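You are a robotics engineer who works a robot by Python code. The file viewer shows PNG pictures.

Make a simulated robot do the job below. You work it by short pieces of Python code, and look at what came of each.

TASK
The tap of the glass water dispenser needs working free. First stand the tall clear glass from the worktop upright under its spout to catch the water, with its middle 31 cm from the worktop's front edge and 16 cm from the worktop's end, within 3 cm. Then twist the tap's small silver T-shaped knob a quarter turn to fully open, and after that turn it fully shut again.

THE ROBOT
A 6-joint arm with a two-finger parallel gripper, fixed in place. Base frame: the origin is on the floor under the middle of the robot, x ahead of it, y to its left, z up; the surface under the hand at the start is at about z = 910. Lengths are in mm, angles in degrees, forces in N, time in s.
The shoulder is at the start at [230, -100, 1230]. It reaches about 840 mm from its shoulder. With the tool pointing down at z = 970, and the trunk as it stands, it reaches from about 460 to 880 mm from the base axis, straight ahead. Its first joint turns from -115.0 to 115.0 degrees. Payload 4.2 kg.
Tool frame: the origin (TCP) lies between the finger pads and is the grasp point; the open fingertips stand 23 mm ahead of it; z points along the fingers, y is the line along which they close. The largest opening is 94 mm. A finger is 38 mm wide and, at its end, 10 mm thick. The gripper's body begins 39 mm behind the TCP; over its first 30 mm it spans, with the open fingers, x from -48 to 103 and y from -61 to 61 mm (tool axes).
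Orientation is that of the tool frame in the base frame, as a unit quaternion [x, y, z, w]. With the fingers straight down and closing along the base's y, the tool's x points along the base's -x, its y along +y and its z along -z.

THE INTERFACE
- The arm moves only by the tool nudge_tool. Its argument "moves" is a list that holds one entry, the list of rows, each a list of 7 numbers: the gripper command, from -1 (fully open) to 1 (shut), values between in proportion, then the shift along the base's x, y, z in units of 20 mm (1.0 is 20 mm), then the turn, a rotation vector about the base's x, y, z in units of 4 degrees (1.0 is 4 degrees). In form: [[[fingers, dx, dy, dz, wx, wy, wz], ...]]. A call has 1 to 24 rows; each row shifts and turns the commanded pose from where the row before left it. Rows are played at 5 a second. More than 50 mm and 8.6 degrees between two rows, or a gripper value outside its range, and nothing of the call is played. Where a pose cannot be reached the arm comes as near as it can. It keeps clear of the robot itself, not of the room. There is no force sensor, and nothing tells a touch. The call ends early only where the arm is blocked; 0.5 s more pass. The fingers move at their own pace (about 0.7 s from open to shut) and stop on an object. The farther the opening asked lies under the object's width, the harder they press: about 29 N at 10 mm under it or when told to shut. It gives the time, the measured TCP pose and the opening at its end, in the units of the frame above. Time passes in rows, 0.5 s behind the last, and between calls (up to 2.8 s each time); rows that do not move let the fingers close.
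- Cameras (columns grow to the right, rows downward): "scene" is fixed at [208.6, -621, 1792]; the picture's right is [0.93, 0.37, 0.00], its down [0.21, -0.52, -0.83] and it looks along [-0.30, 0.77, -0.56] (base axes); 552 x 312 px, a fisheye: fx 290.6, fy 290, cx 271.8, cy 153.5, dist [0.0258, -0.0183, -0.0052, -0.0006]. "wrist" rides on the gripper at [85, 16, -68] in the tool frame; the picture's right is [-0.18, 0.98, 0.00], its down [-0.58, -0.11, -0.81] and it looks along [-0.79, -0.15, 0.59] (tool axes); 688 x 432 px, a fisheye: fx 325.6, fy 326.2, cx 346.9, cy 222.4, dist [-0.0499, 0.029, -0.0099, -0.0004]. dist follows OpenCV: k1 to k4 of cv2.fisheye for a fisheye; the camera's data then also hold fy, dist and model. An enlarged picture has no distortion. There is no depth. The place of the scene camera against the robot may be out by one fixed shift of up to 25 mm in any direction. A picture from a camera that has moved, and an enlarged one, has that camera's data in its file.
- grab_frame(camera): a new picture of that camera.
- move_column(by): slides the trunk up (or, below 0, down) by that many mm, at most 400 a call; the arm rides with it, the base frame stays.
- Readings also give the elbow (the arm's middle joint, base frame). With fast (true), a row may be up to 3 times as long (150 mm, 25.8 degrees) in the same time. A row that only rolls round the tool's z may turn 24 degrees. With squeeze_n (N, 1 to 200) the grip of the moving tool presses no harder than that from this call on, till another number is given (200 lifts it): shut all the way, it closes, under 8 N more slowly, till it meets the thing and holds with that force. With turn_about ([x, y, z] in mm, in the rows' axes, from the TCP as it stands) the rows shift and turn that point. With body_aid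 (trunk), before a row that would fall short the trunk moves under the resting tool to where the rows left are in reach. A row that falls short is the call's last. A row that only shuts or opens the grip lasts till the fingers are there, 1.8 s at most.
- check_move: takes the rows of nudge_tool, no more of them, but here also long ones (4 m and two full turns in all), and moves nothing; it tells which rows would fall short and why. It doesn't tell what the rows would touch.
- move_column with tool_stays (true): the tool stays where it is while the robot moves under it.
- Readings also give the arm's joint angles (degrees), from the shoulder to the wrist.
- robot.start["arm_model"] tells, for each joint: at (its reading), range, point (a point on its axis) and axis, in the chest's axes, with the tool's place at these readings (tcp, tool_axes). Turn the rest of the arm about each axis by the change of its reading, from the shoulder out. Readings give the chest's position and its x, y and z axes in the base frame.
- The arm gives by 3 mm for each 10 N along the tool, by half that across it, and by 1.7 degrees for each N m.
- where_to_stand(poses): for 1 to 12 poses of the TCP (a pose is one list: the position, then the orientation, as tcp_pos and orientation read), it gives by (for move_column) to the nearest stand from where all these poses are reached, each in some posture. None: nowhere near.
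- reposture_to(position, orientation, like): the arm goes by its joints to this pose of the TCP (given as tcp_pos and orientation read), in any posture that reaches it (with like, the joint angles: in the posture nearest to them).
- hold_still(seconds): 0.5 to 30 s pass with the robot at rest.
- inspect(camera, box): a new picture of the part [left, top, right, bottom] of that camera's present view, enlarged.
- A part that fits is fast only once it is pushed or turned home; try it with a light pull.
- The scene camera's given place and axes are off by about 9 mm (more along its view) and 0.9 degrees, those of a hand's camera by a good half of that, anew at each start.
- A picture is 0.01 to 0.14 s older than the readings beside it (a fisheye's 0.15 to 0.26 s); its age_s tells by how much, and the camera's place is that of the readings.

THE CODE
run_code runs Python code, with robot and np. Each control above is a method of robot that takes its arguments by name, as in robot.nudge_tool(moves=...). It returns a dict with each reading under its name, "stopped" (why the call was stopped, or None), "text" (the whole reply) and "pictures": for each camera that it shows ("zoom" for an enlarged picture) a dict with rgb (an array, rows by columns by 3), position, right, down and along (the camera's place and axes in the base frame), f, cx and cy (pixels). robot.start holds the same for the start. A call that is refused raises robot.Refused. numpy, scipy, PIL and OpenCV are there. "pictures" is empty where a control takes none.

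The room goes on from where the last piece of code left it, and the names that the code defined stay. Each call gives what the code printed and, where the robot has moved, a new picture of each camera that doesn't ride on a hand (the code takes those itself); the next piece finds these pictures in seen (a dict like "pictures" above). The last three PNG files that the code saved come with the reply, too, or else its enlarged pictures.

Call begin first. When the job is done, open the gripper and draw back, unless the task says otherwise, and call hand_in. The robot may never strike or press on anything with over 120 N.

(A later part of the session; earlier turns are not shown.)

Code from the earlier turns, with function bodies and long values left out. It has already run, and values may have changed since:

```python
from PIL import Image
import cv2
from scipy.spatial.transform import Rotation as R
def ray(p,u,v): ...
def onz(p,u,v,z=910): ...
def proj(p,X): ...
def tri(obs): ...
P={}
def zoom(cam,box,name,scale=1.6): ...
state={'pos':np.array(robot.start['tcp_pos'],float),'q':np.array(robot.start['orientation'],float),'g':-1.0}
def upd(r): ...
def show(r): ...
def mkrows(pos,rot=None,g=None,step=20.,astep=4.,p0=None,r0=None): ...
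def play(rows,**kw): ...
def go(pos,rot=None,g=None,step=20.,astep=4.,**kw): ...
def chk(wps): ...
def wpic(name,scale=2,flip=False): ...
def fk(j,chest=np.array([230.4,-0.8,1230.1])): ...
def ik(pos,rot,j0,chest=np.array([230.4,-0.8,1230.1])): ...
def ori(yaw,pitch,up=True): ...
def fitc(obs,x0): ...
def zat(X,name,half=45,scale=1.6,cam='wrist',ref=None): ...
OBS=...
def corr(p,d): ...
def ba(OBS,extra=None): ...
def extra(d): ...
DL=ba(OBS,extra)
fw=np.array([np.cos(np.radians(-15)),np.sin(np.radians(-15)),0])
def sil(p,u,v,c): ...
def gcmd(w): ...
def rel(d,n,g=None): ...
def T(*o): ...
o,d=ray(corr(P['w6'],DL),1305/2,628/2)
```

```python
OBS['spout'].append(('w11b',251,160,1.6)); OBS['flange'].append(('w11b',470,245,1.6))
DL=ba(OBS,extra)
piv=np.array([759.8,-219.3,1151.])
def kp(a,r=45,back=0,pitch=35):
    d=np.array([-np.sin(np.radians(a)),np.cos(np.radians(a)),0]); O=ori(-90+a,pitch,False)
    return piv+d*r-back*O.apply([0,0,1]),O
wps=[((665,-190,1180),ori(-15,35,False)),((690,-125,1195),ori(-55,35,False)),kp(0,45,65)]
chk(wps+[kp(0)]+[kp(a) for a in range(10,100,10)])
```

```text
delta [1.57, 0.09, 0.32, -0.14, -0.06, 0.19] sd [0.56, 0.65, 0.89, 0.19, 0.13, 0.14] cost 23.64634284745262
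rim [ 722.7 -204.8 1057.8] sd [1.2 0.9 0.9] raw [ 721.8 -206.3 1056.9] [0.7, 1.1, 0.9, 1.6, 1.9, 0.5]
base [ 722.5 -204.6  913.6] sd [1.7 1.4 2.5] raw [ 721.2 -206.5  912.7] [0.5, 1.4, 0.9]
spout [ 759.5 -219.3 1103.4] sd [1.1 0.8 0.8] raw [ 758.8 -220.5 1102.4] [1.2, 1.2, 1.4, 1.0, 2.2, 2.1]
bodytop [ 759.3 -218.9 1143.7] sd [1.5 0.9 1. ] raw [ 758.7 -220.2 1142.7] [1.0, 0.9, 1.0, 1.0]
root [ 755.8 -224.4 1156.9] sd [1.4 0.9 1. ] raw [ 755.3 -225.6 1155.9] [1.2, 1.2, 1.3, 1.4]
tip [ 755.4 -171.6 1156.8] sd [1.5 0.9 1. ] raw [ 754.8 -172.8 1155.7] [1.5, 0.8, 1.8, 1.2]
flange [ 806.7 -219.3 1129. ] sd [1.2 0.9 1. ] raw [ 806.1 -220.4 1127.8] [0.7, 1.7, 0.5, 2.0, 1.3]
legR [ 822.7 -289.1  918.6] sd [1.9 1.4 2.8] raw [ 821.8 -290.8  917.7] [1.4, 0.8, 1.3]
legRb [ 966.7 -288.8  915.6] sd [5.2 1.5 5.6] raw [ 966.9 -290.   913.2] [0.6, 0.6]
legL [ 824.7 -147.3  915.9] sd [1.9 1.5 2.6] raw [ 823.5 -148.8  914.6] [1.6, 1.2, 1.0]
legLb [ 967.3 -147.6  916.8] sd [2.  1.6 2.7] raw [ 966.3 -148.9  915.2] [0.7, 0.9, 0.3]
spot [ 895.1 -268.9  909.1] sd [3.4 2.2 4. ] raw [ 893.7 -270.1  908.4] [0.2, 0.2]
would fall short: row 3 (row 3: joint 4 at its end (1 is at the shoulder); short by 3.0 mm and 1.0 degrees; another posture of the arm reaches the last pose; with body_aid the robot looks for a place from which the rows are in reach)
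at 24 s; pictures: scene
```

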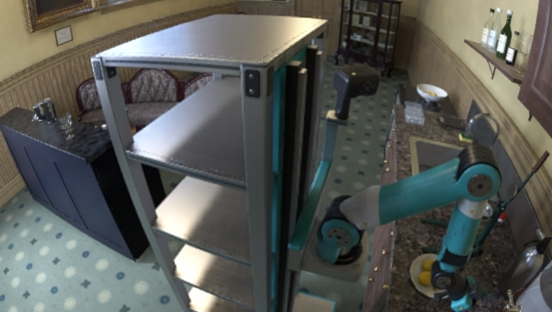

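```python
r=robot.move_column(by=80); upd(r); print(r['text'])
wps=[((690,-125,1195),ori(-55,35,False)),kp(0,45,60)]
chk(wps+[kp(0)]+[kp(a) for a in range(10,100,10)]+[kp(95)]);
```

```text
time: 25.1
tcp_pos: [676.7, -196.5, 1169.8]
orientation: [0.111, 0.844, -0.07, 0.52]
grip_width: 94.1
joint angles: [6.9, 39.3, 0.0, 138.4, 14.6, -60.0, 16.3]
elbow: [477.8, -129.0, 1560.3]
trunk travel left (down, up): [-905.0, 85.0]
chest position: [230.0, -0.2, 1307.7]
chest axes: [[1.0, 0.0, 0.0], [0.0, 1.0, 0.0], [0.0, 0.0, 1.0]]
every row is in reach
at 25 s; pictures: scene
```

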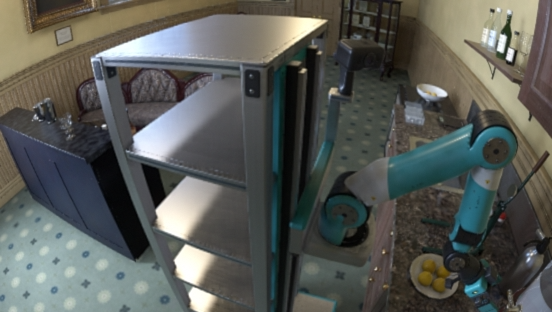

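```python
go(*wps[0],g=gcmd(40),astep=5,squeeze_n=200)
zat((759,-205,1135),'w12b',60)
go(*wps[1],astep=5)
wpic('w13')
zoom('scene',[460,215,552,312],'s13',2);
```

```text
t 27.4 pos [691.5, -125.2, 1195.6] q [0.411, 0.787, -0.213, 0.408] w 40.1 j [-22.9, 40.7, 0.0, 119.7, 53.1, 1.7, 67.3] stopped None
w12b (688, 688, 3) shown x 1.6
t 29.2 pos [759.6, -126.8, 1185.8] q [0.628, 0.626, -0.327, 0.326] w 40.1 j [-20.5, 63.2, 0.0, 70.1, 76.6, 37.8, 54.5] stopped None
s13 (552, 552, 3) shown x 2
at 29 s; pictures: scene, w12b.png, w13.png, s13.png
```

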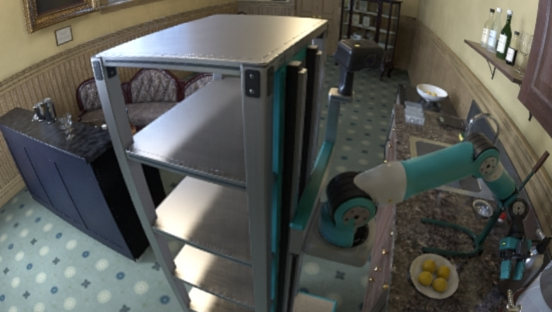

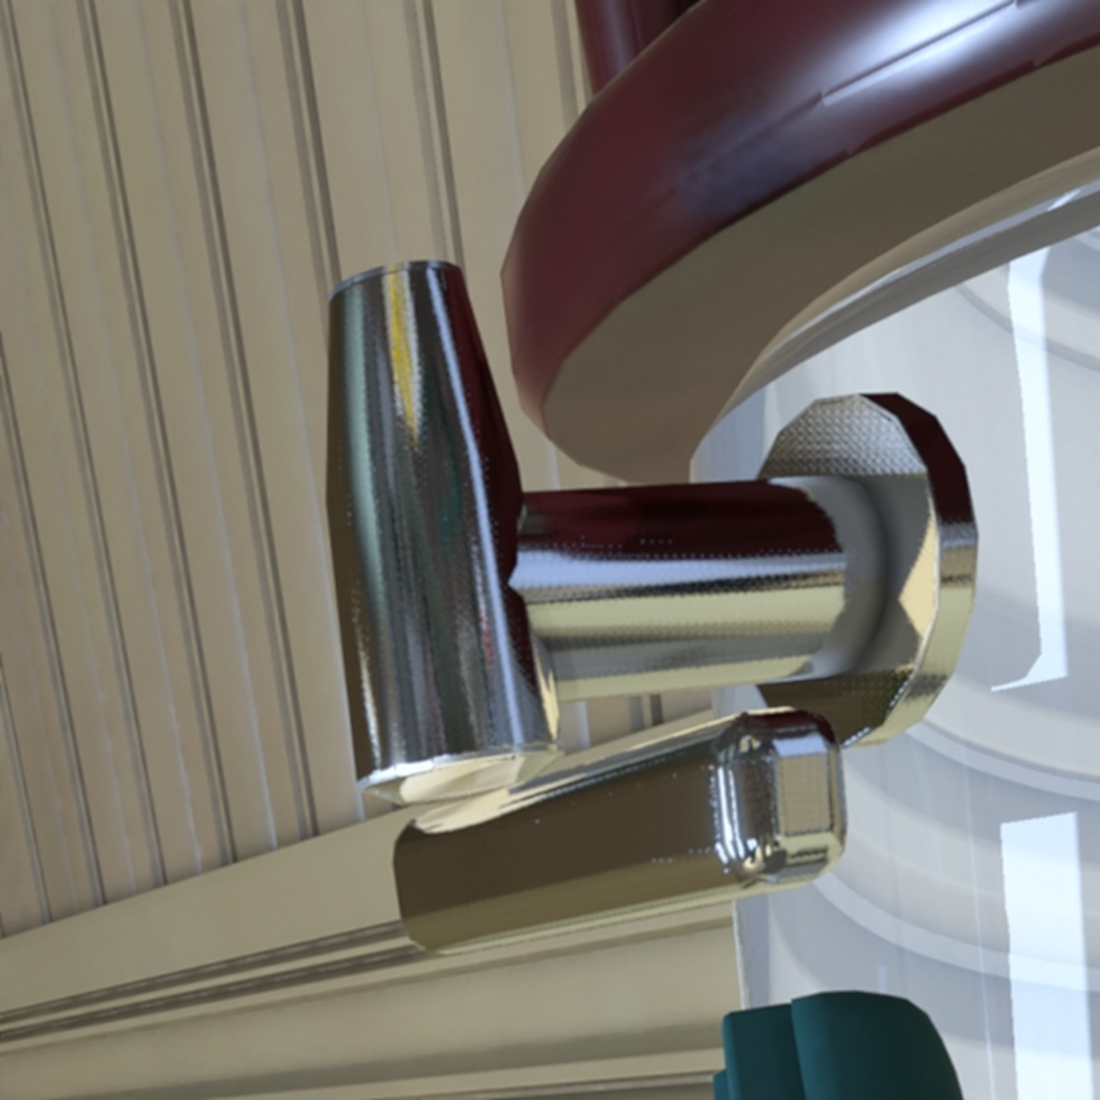

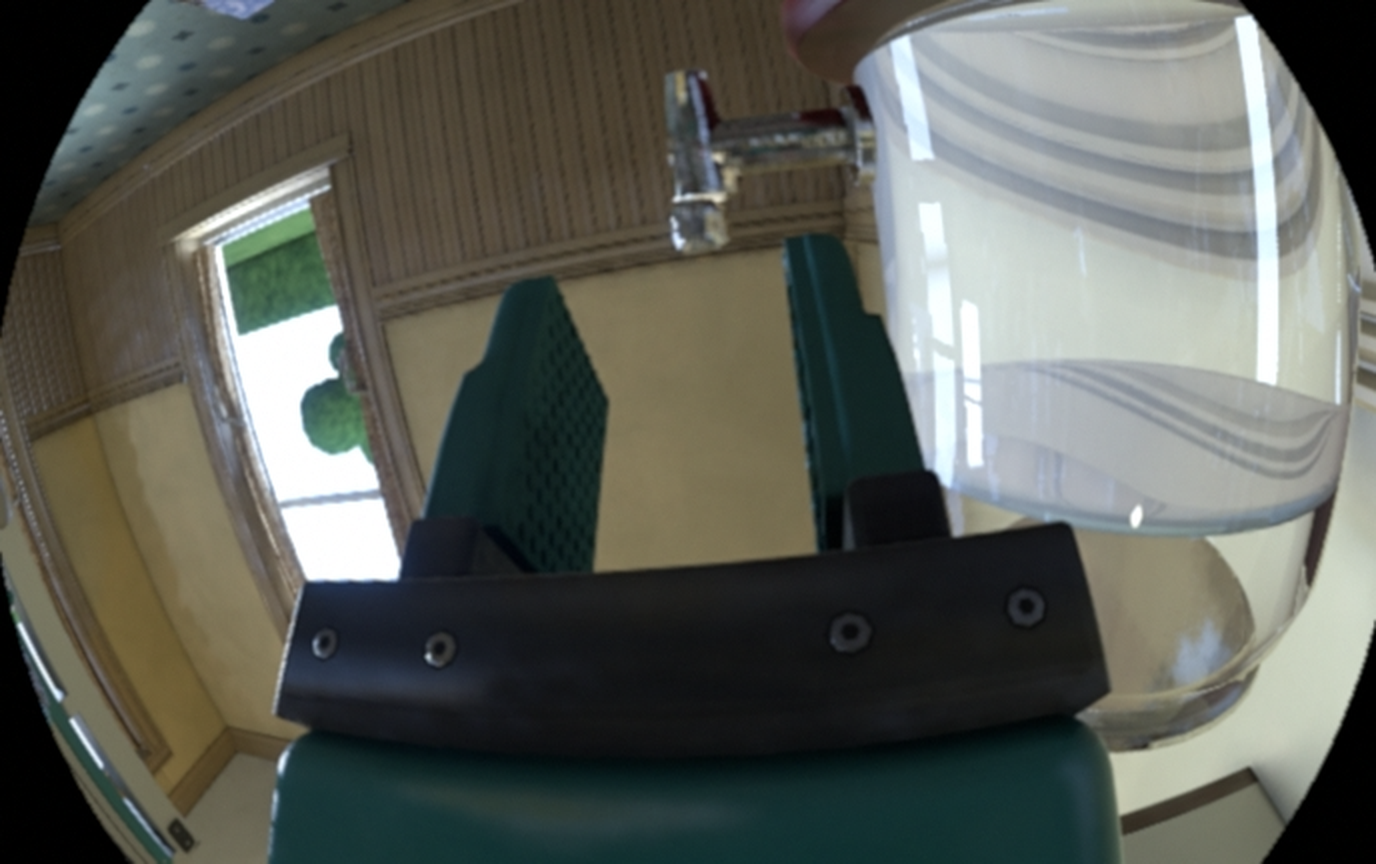

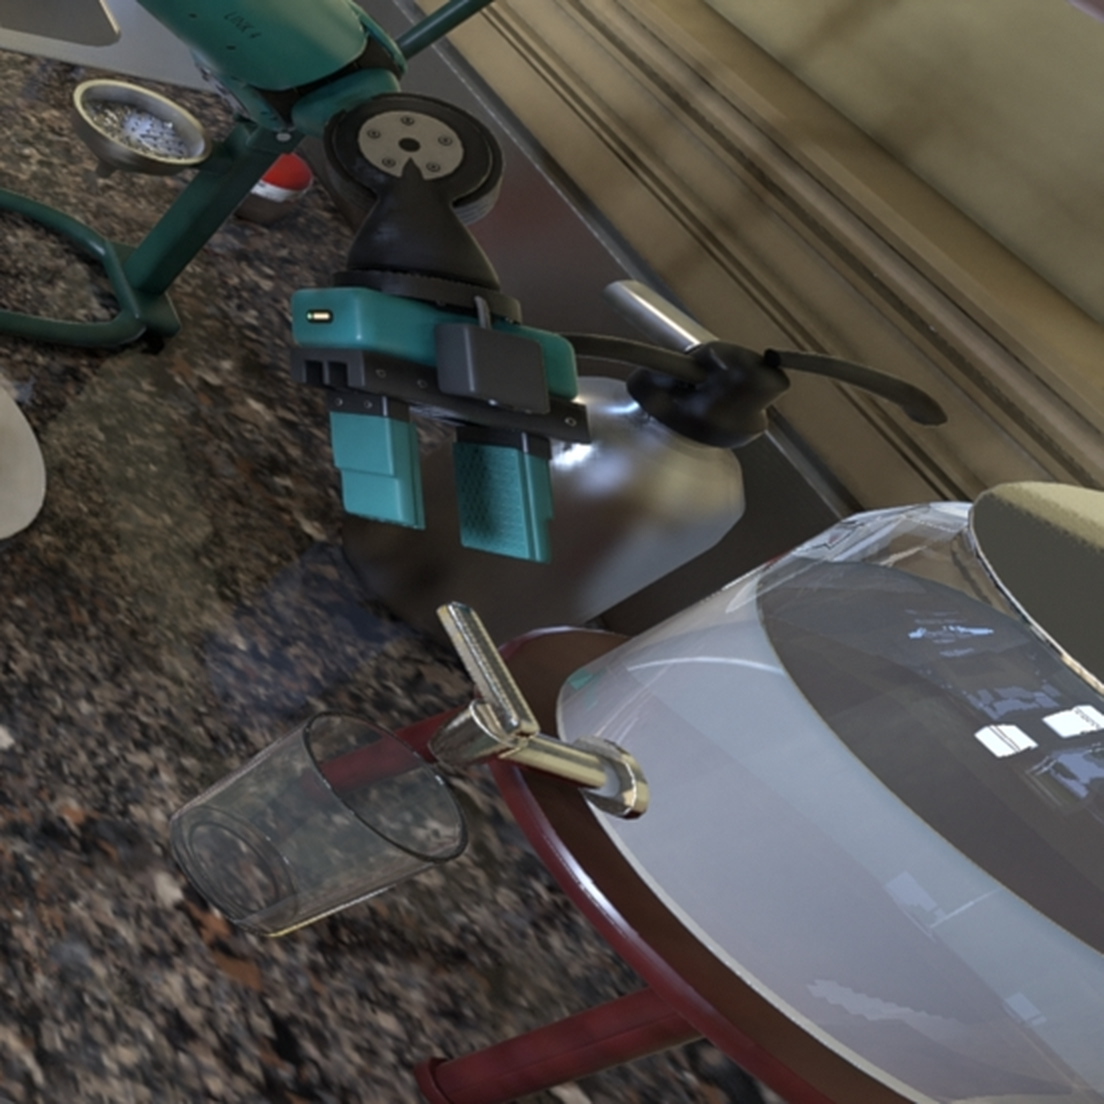

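```python
zoom('wrist',[300,20,430,150],'w13b',1.6)
TAPBOX=[492,272,532,308]
zoom('scene',TAPBOX,'tap0',1.8)
OBS['spout'].append(('w12b',396,281,1.6)); OBS['bodytop'].append(('w12b',460,770,1.6))
```

```text
w13b (688, 688, 3) shown x 1.6
tap0 (552, 552, 3) shown x 1.8
at 29 s; pictures: w13b.png, tap0.png
```

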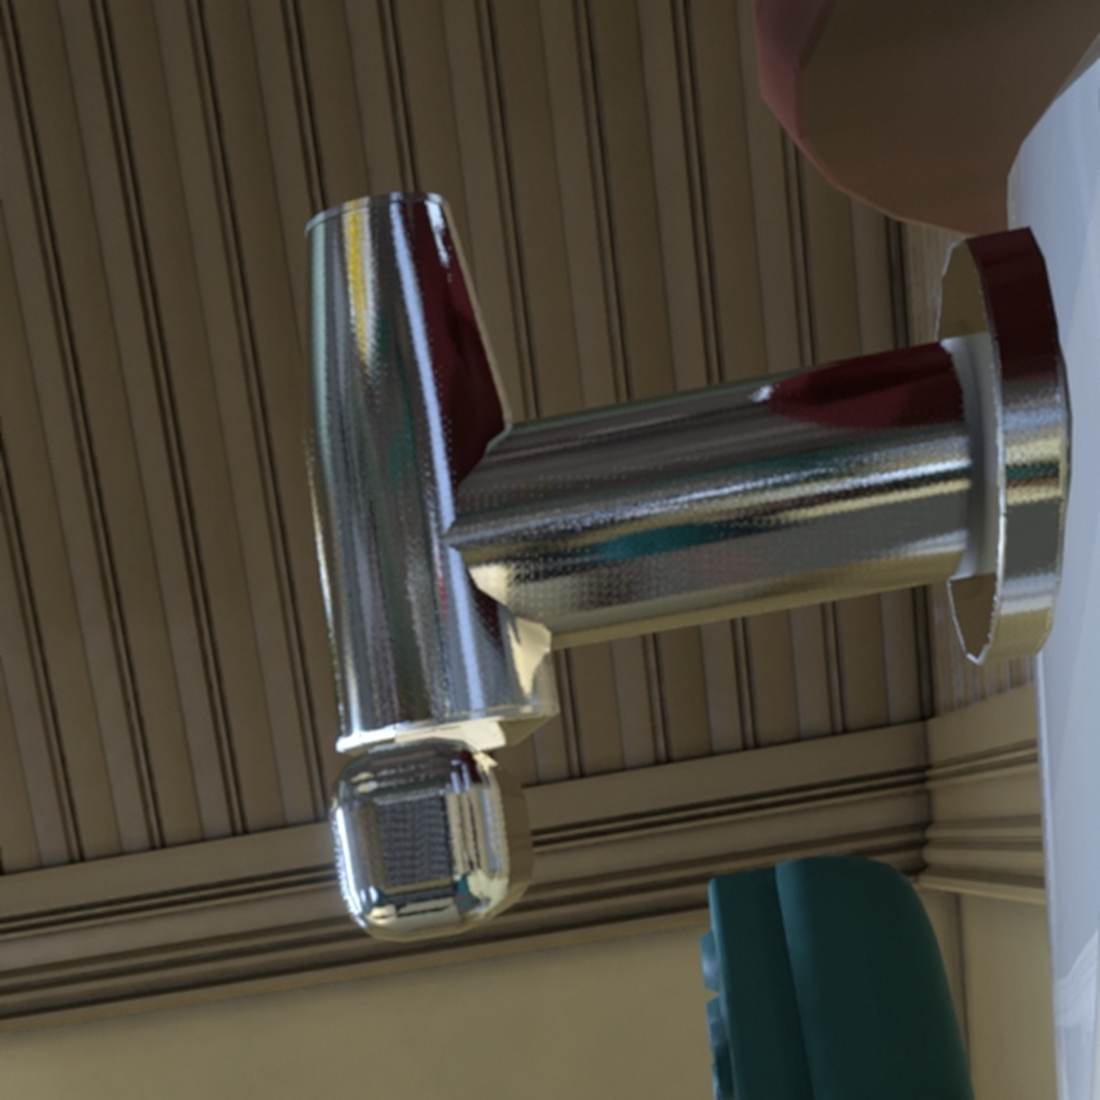

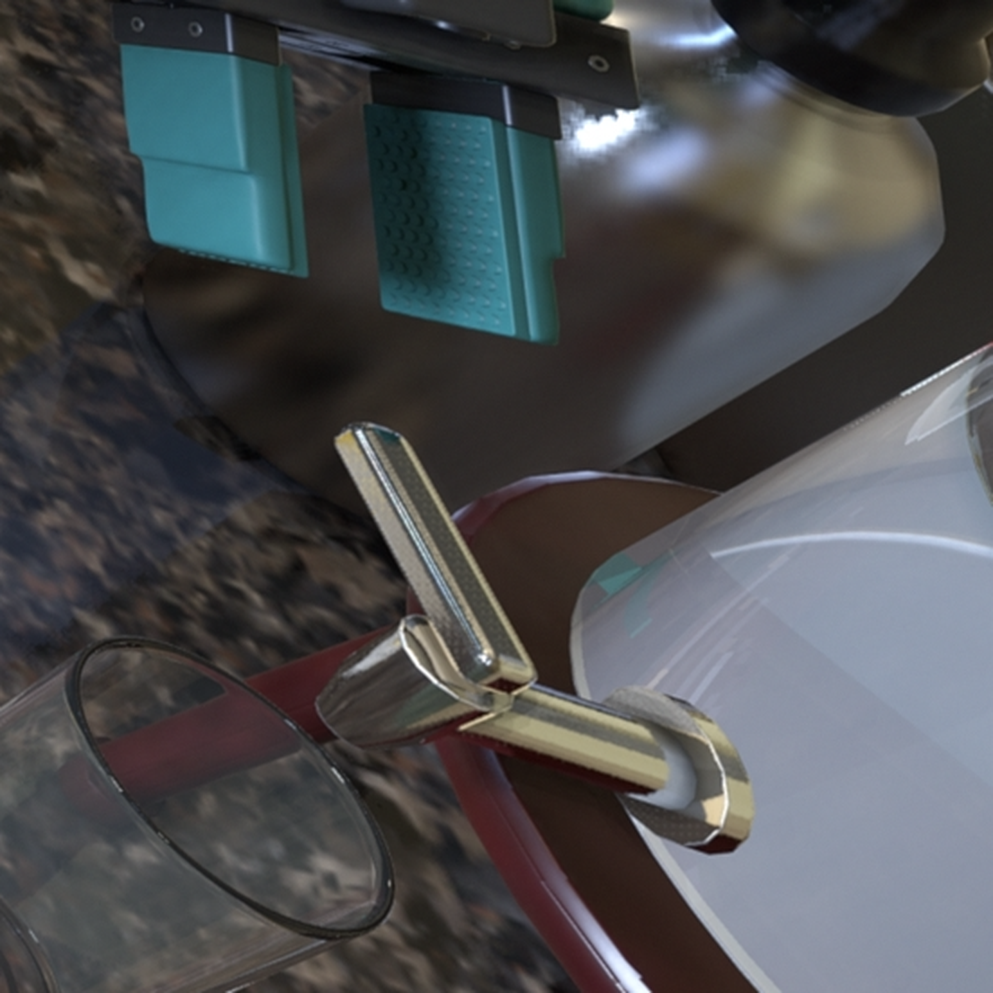

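```python
OBS['spout'].append(('w13b',376,216,1.6)); OBS['bodytop'].append(('w13b',448,730,1.6)); OBS['flange'].append(('w13b',968,450,1.6)); OBS['flange'].append(('w12b',838,570,1.6))
OBS['end']=[('w13b',412,845,1.6),('w12b',806,795,1.6),('w11b',1034,790,1.6),('w5b',1052,757,1.6)]
DL=ba(OBS,extra)
o,d=ray(corr(P['w13b'],DL),412/1.6,845/1.6); print('end',o+d*(-168.5-o[1])/d[1])
o,d=ray(corr(P['w13b'],DL),448/1.6,730/1.6); print('bodytop',o+d*(-219.3-o[1])/d[1])
print(state['r']['joint angles'], state['r']['chest position'], fk(state['r']['joint angles'],np.array(state['r']['chest position']))[0], state['pos'])
```

```text
delta [1.57, 0.06, -0.09, -0.2, -0.07, 0.18] sd [0.56, 0.59, 0.77, 0.15, 0.12, 0.14] cost 26.69299076541931
rim [ 722.8 -204.9 1057.9] sd [1.1 0.8 0.9] raw [ 721.8 -206.3 1056.9] [0.9, 1.0, 1.0, 1.4, 2.1, 0.5]
base [ 722.5 -204.7  914.2] sd [1.6 1.3 2.4] raw [ 721.2 -206.5  912.7] [0.5, 1.4, 0.9]
spout [ 759.8 -219.3 1103.8] sd [0.8 0.7 0.7] raw [ 758.7 -220.5 1102.6] [1.4, 1.2, 1.0, 1.2, 2.2, 2.0, 0.9, 0.4]
bodytop [ 759.6 -219.  1144. ] sd [0.8 0.8 0.8] raw [ 758.5 -220.1 1143. ] [1.2, 0.9, 0.7, 1.2, 0.6, 0.0]
root [ 755.9 -224.4 1157.1] sd [1.4 0.8 1. ] raw [ 755.3 -225.6 1155.9] [1.1, 1.3, 1.2, 1.4]
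tip [ 755.6 -171.6 1157. ] sd [1.5 0.8 1. ] raw [ 754.8 -172.8 1155.7] [1.4, 0.9, 1.6, 1.2]
flange [ 806.6 -219.3 1129.4] sd [0.8 0.8 0.8] raw [ 805.6 -220.3 1128.1] [0.7, 1.7, 0.8, 2.2, 1.0, 1.0, 1.0]
legR [ 822.7 -289.3  919.3] sd [1.9 1.3 2.6] raw [ 821.8 -290.8  917.7] [1.4, 0.8, 1.2]
legRb [ 966.6 -288.9  916.5] sd [5.2 1.4 5.3] raw [ 966.9 -290.   913.2] [0.6, 0.6]
legL [ 824.8 -147.4  916.5] sd [1.8 1.3 2.4] raw [ 823.5 -148.8  914.6] [1.7, 1.3, 1.0]
legLb [ 967.4 -147.8  917.6] sd [2.  1.4 2.4] raw [ 966.3 -148.9  915.2] [0.7, 0.9, 0.3]
spot [ 895.2 -269.1  909.7] sd [3.4 2.  3.9] raw [ 893.7 -270.1  908.4] [0.2, 0.2]
end [ 760.2 -169.7 1153.6] sd [1.  0.9 0.8] raw [ 759.  -170.8 1152.4] [0.1, 0.9, 0.9, 1.6]
end [ 760.3 -168.5 1153.5]
bodytop [ 759.7 -219.3 1144. ]
[-20.5, 63.2, 0.0, 70.1, 76.6, 37.8, 54.5] [230.1, -0.1, 1307.7] [ 759.  -126.5 1185.6] [ 759.6 -126.8 1185.8]
at 29 s; pictures: none, as the robot has not moved
```

```python
piv=np.array([759.8,-219.3,1153.])
RR=44
play([[gcmd(30),0,0,0,0,0,0]])
go(*kp(0,RR,25),step=8)
wpic('w14a')
go(*kp(0,RR,0),step=6)
wpic('w14')
zoom('scene',[480,255,552,312],'s14',2);
```

```text
t 29.8 pos [759.5, -127.0, 1185.7] q [0.626, 0.627, -0.327, 0.328] w 30.2 j [-20.5, 63.2, 0.0, 70.2, 76.6, 37.8, 54.5] stopped None
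t 31.4 pos [760.6, -153.9, 1166.3] q [0.626, 0.627, -0.327, 0.328] w 30.2 j [-17.6, 63.8, 0.0, 73.0, 72.5, 34.9, 57.9] stopped None
t 32.9 pos [759.2, -174.8, 1152.9] q [0.627, 0.628, -0.326, 0.325] w 30.2 j [-15.2, 64.0, 0.0, 75.1, 69.5, 32.7, 59.9] stopped None
s14 (552, 552, 3) shown x 2
at 33 s; pictures: scene, w14a.png, w14.png, s14.png
```

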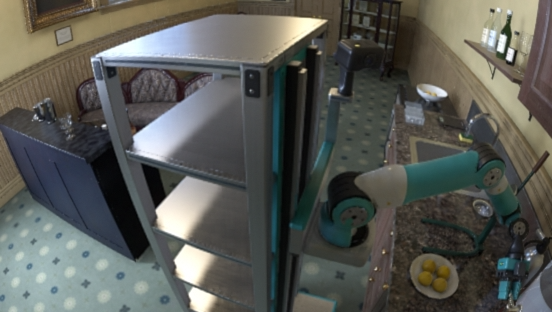

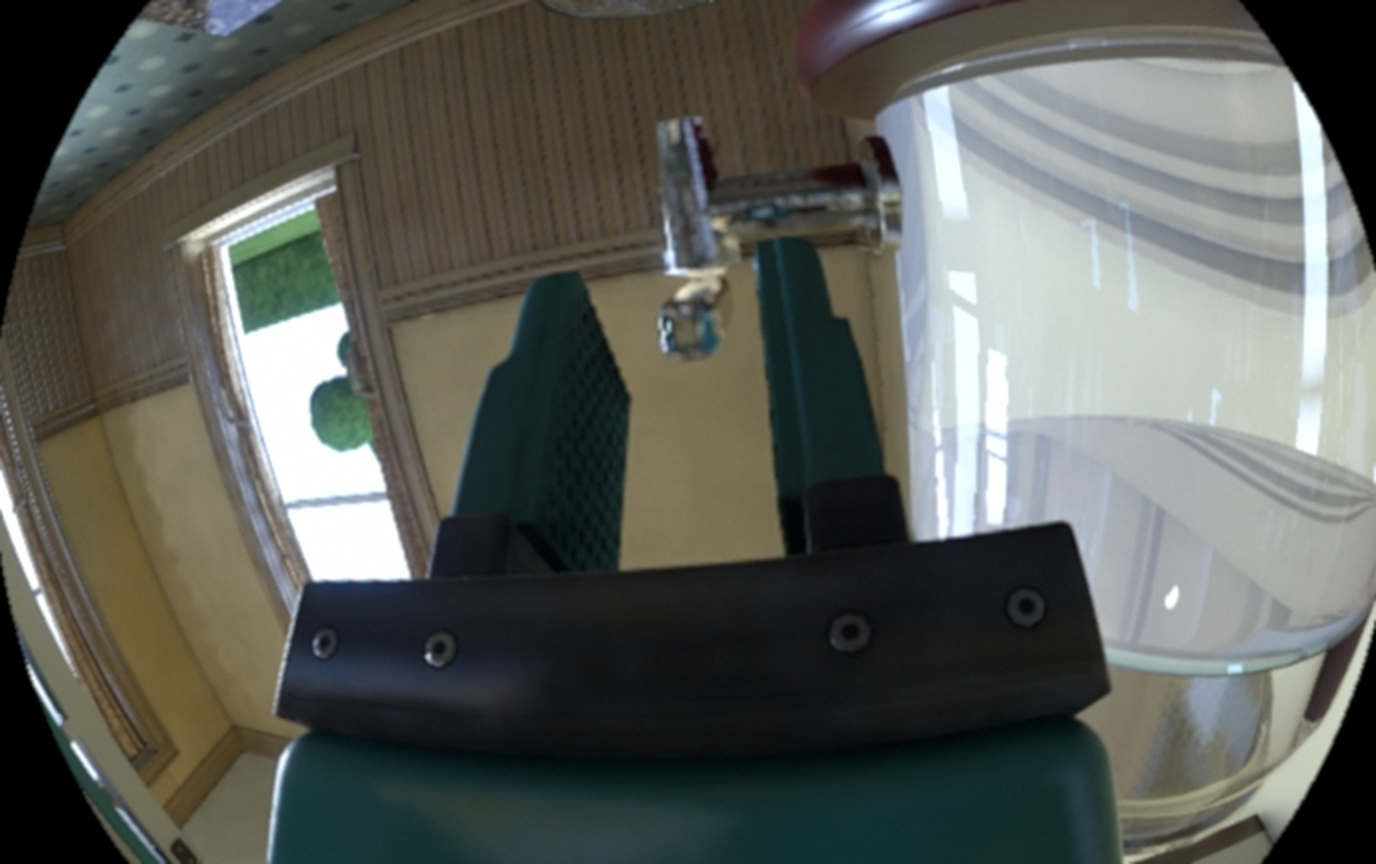

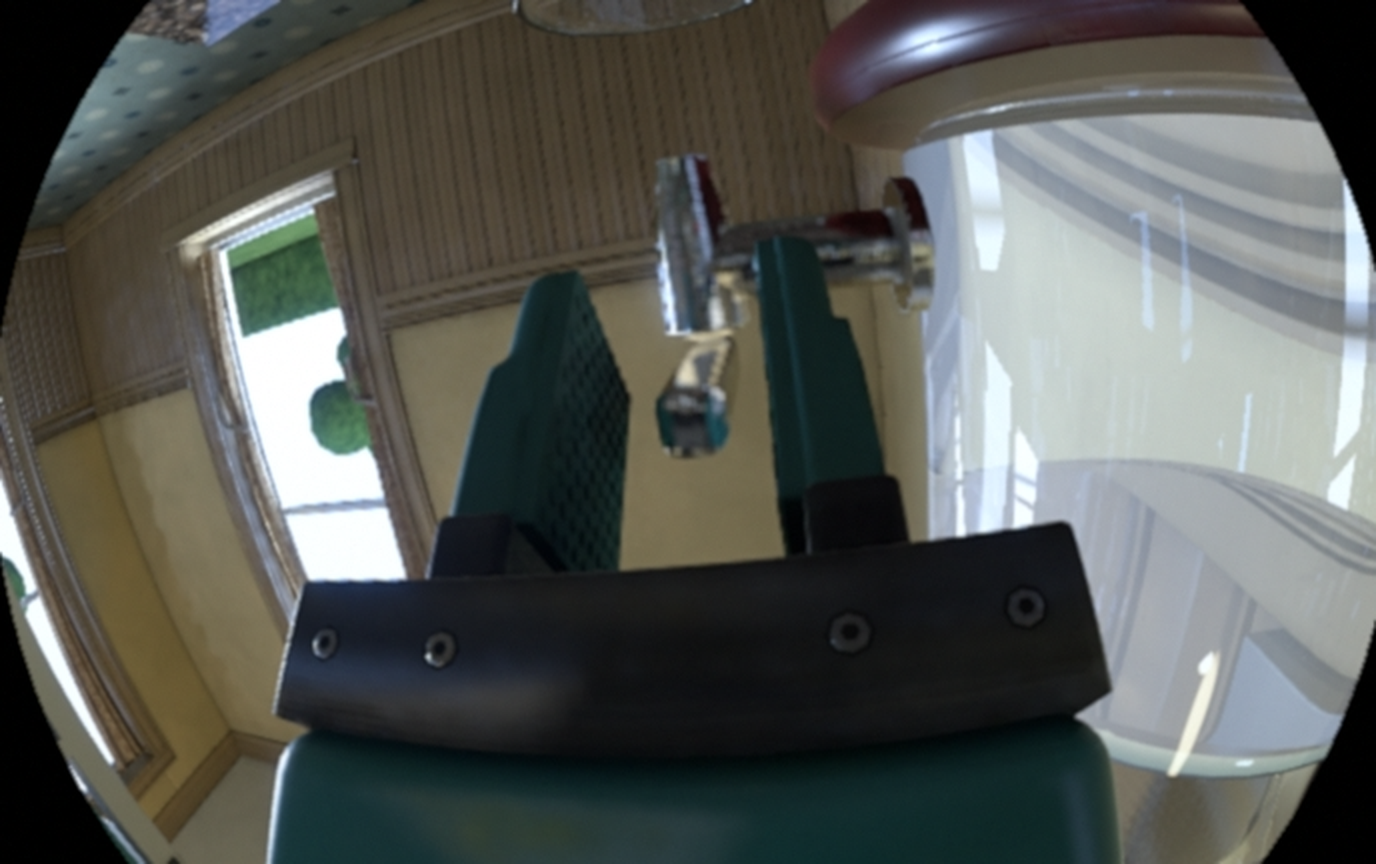

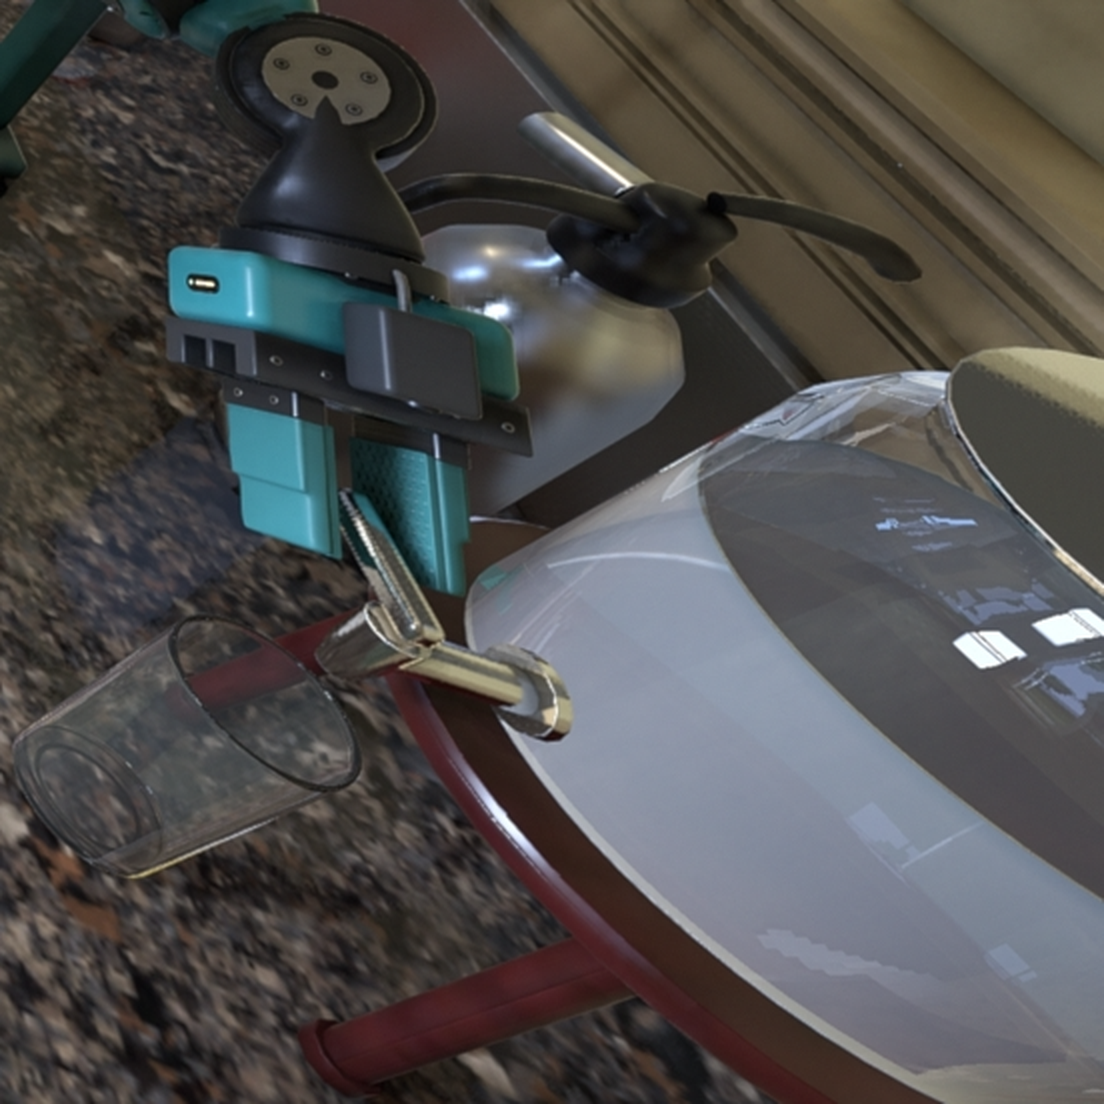

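```python
Rt=R.from_quat(state['q'])
for nm,uv,y in [('end',(692,422),-169.7),('bodytop',(707,325),-219.3),('spout',(683,160),-219.3)]:
    o,d=ray(corr(P['w14'],DL),uv[0]/2,uv[1]/2); X=o+d*(y-o[1])/d[1]; print(nm,X,Rt.inv().apply(X-state['pos']))
off=np.array([722.8,-204.9,1057.9])-onz(P['s1'],328/2,692/2,1057.9)
print('glass rim now',onz(P['s14'],265/2,703/2,1057.9)+off, off)
for w in (0,):
    for xt in [(19,15,23),(19,-15,23),(-19,-15,23)]:
        print(2*proj(corr(P['w14'],DL),state['pos']+Rt.apply(xt)))
```

```text
end [ 761.2 -169.7 1152.3] [ 3.4  2.  -3.9]
bodytop [ 760.6 -219.3 1143.9] [-18.3   1.4  41.5]
spout [ 761.1 -219.3 1105. ] [13.5  1.9 64. ]
glass rim now [ 758.3 -217.6 1057.9] [ 18.4 -23.    0. ]
[749.6 233.2]
[580.7 260.9]
[634.6 396.8]
at 33 s; pictures: none, as the robot has not moved
```

```python
play(rel((1.2,0,0),1)+[[gcmd(w),0,0,0,0,0,0] for w in (24,18,14)])
play([[1,0,0,0,0,0,0]]*2)
wpic('w15')
zoom('scene',TAPBOX,'tap1',1.8);
```

```text
t 34.0 pos [759.6, -175.2, 1153.7] q [0.628, 0.628, -0.326, 0.324] w 14.1 j [-15.2, 64.1, 0.0, 74.7, 69.6, 32.8, 59.6] stopped None
t 34.8 pos [759.8, -175.2, 1153.7] q [0.627, 0.629, -0.325, 0.325] w 11.7 j [-15.2, 64.1, 0.0, 74.7, 69.6, 32.8, 59.6] stopped None
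tap1 (552, 552, 3) shown x 1.8
at 35 s; pictures: scene, w15.png, tap1.png
```

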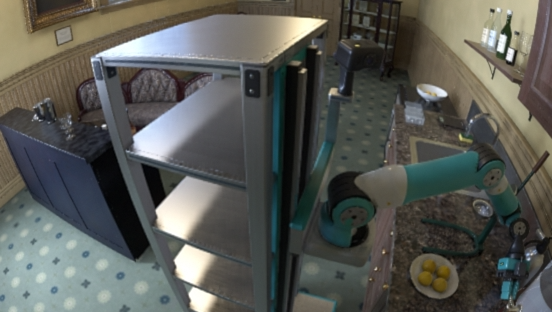

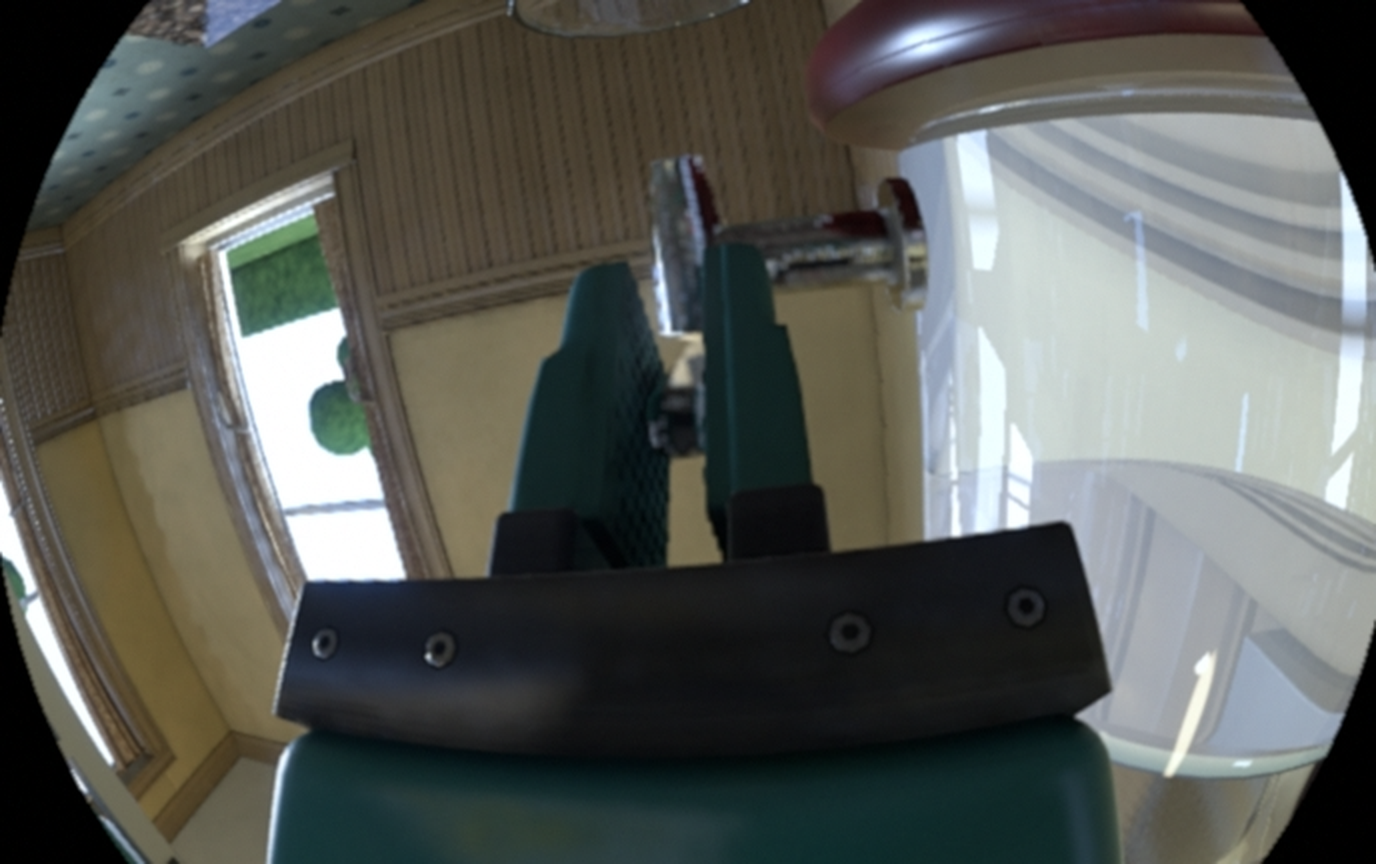

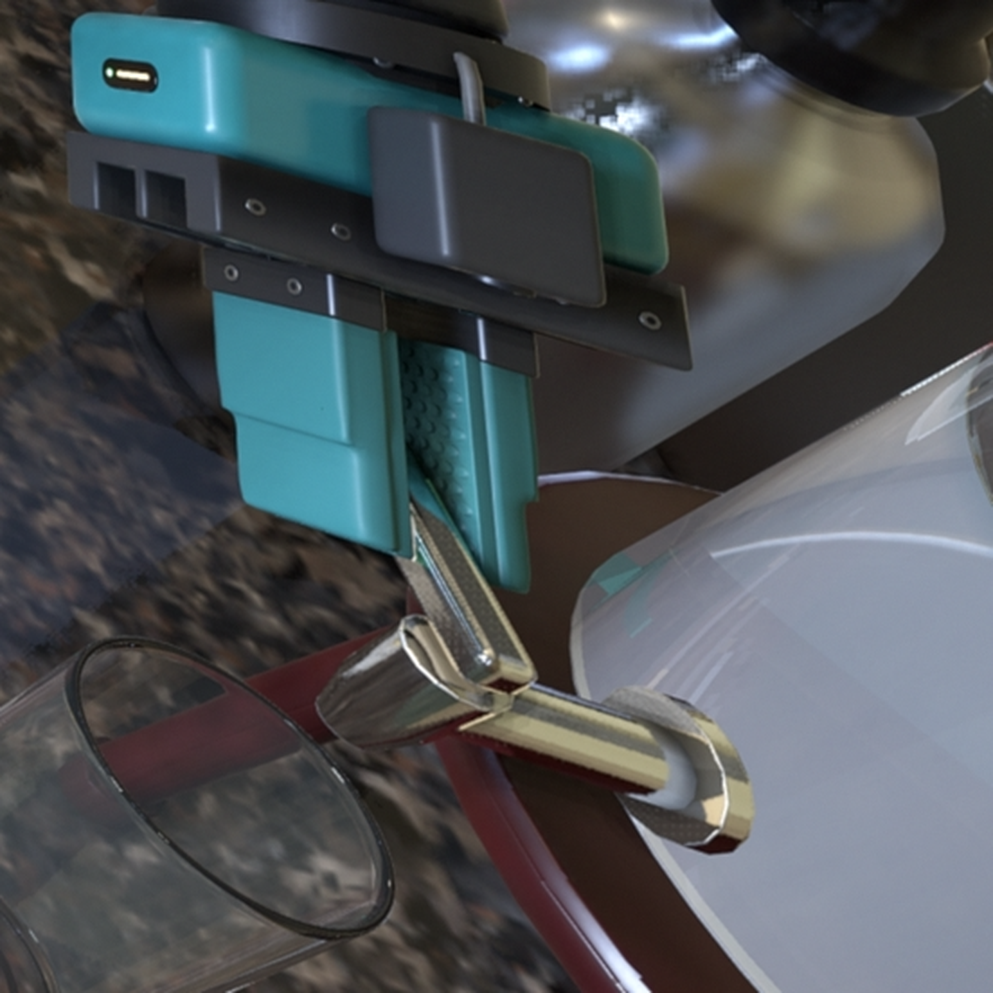

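```python
import time
def arc(a0,a1,n,g=1.0):
    A=np.linspace(a0,a1,n+1); rows=[]
    for i in range(n):
        d=kp(A[i+1],RR)[0]-kp(A[i],RR)[0]
        rows.append([g]+list(d/20)+[0,0,(A[i+1]-A[i])/4])
    return rows
def ang():
    z=R.from_quat(state['q']).apply([0,0,1]); d=state['pos']-piv
    return round(np.degrees(np.arctan2(z[1],z[0]))+90,1), round(np.degrees(np.arctan2(-d[0],d[1])),1), round(np.hypot(d[0],d[1]),1)
def raw(cam,box=None):
    return robot.inspect(camera=cam,box=box)['pictures']['zoom'] if box else robot.grab_frame(camera=cam)['pictures'][cam]
def save(p,name,scale):
    P[name]=p; im=Image.fromarray(p['rgb']); im.resize((int(im.width*scale),int(im.height*scale)),Image.LANCZOS).save(name+'.png')
print(ang())
play(arc(0,6,3)); a=ang(); print(a)
cur=6
if a[0]>4.5 and state['r']['grip_width']<13:
    play(arc(6,20,3)); cur=20; print(ang())
t0=time.time()
pa=raw('wrist'); t1=time.time(); pb=raw('scene',[478,268,532,312]); t2=time.time()
play(arc(cur,0,4)); print(ang(), t1-t0, t2-t1)
save(pa,'w16',2); save(pb,'tap2',1.8)
zoom('scene',[478,268,532,312],'tap3',1.8);
```

```text
(np.float64(0.1), np.float64(-0.0), np.float64(44.1))
t 35.7 pos [756.5, -175.2, 1154.0] q [0.595, 0.659, -0.309, 0.341] w 11.7 j [-15.4, 60.6, 0.0, 82.9, 64.6, 26.9, 62.6] stopped None
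(np.float64(5.7), np.float64(4.3), np.float64(44.2))
t 36.7 pos [745.0, -177.0, 1153.0] q [0.511, 0.725, -0.264, 0.378] w 11.7 j [-15.0, 54.2, 0.0, 98.2, 56.5, 11.9, 64.7] stopped None
(np.float64(19.9), np.float64(19.3), np.float64(44.8))
t 38.3 pos [760.0, -174.5, 1153.1] q [0.629, 0.627, -0.326, 0.324] w 11.7 j [-15.2, 64.2, 0.0, 74.6, 69.6, 32.9, 59.7] stopped None
(np.float64(-0.3), np.float64(-0.3), np.float64(44.8)) 2.8274881839752197 2.017695188522339
tap3 (552, 552, 3) shown x 1.8
at 38 s; pictures: scene, w16.png, tap2.png, tap3.png
```

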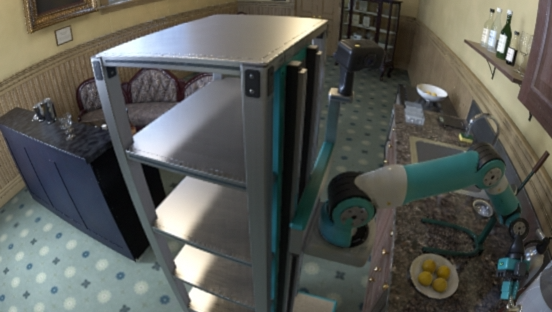

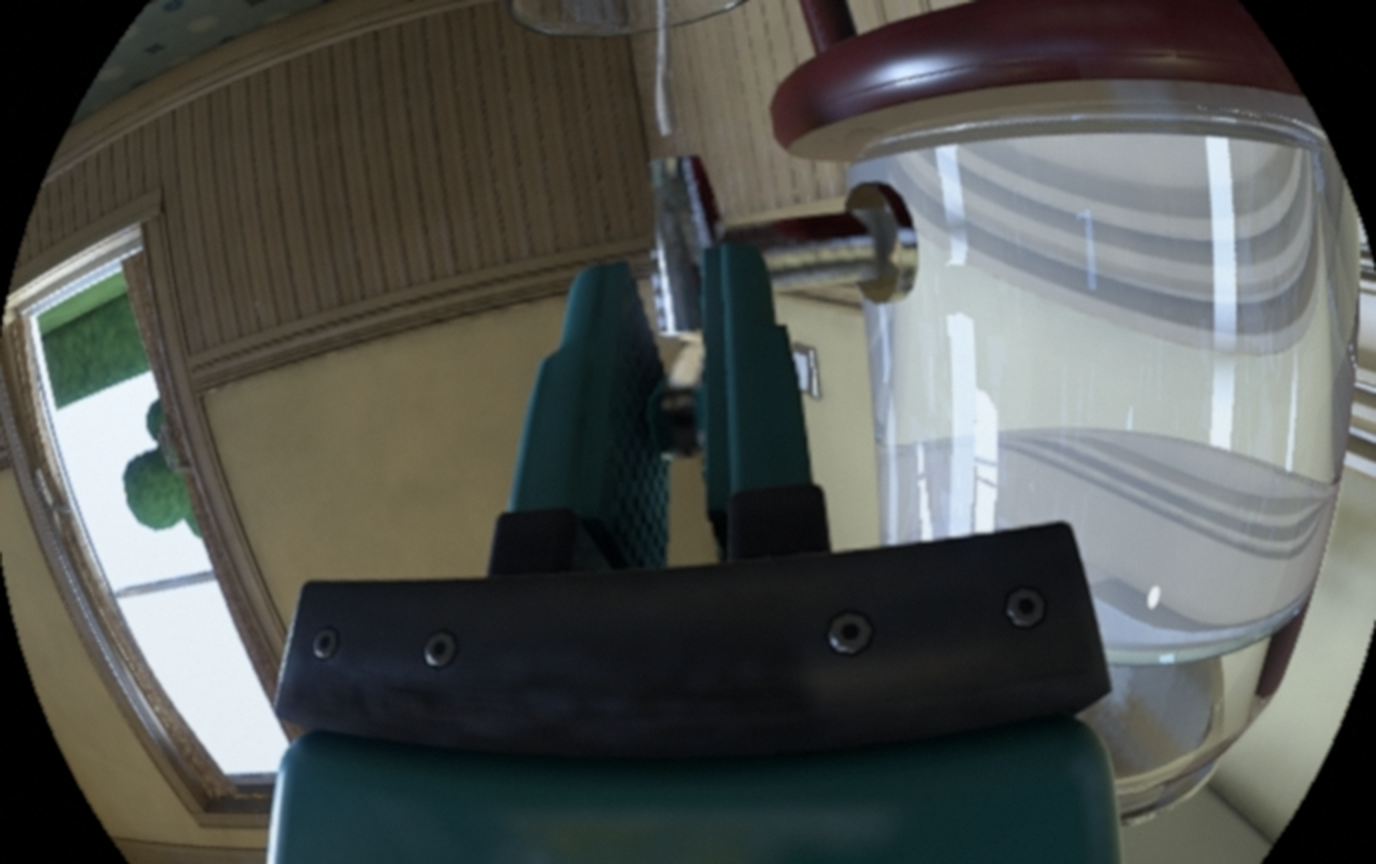

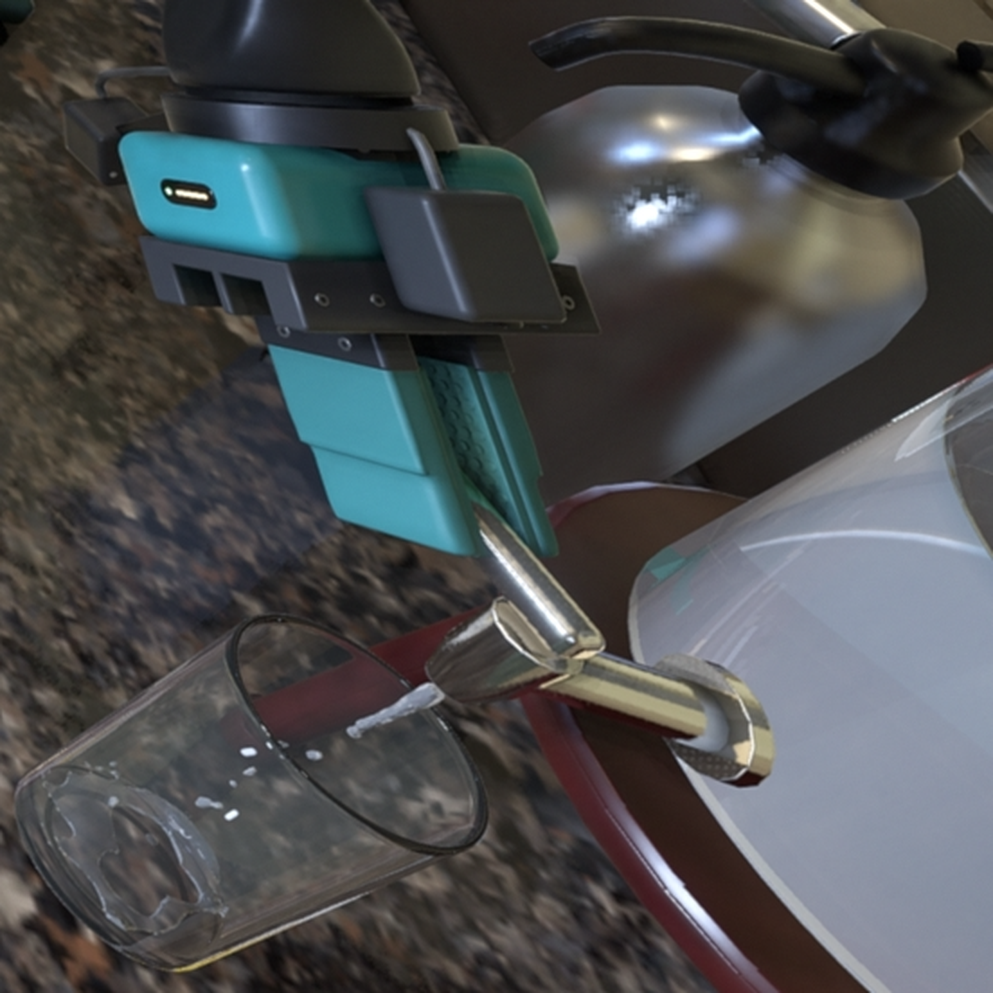

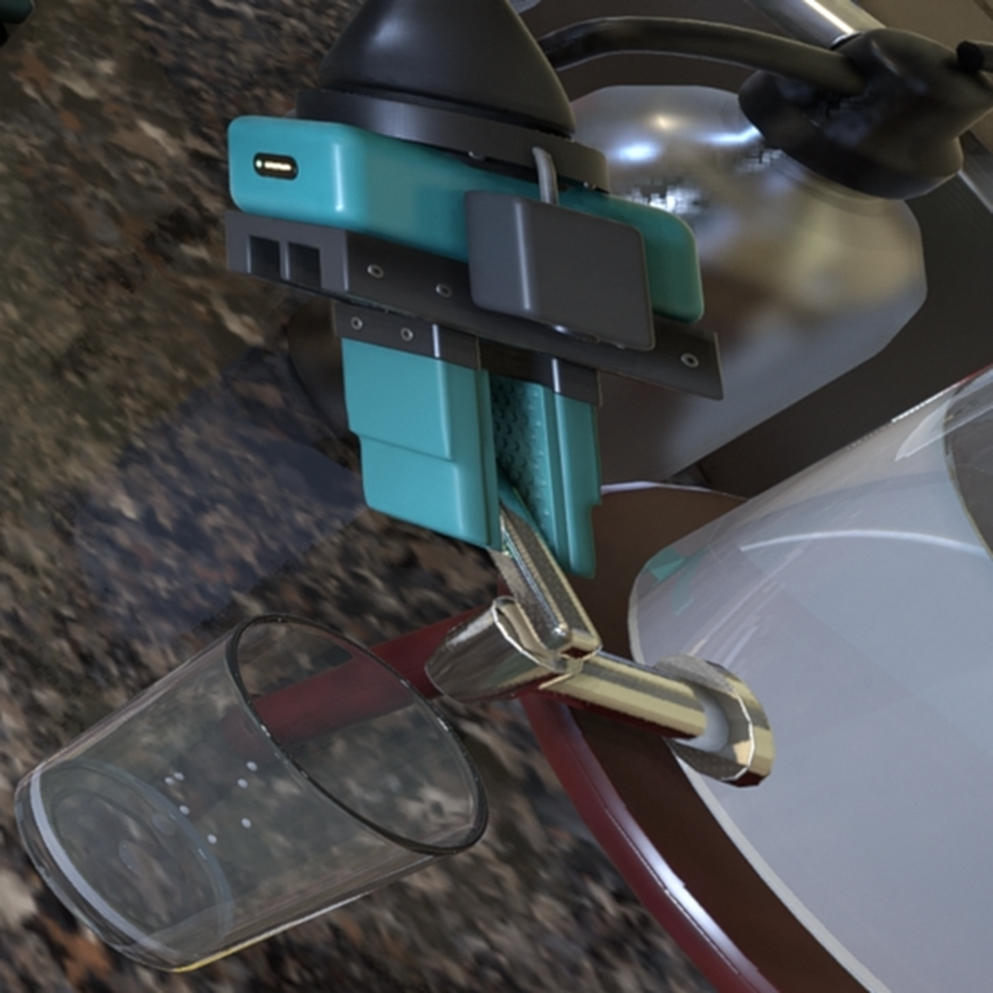

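```python
zoom('scene',[478,290,504,312],'gl1',2)
print(P['gl1']['f'],P['s14']['f'])
def circ(p,c,r,z,off=np.zeros(3)):
    t=np.linspace(0,2*np.pi,60); return np.array([proj(p,np.array([c[0]+r*np.cos(a),c[1]+r*np.sin(a),z])-off) for a in t])
def warp(src,dst):
    a,b=P[src],P[dst]; k=b['f']/a['f']
    M=np.array([[k,0,b['cx']-k*a['cx']],[0,k,b['cy']-k*a['cy']]])
    return cv2.warpAffine(a['rgb'],M,(552,552),flags=cv2.INTER_CUBIC)
Image.fromarray(warp('s14','gl1')).resize((1104,1104),Image.LANCZOS).save('gl0.png')
for z in (910,920,930,940,1058): print(z,2*proj(P['gl1'],np.array([758.3,-217.6,z])-off))
```

```text
gl1 (552, 552, 3) shown x 2
2059.2 631.0
910 [ 196.7 1400.6]
920 [ 231.2 1381.6]
930 [ 266.3 1362.2]
940 [ 302.  1342.4]
1058 [ 775.6 1080.7]
at 38 s; pictures: gl1.png, gl0.png
```

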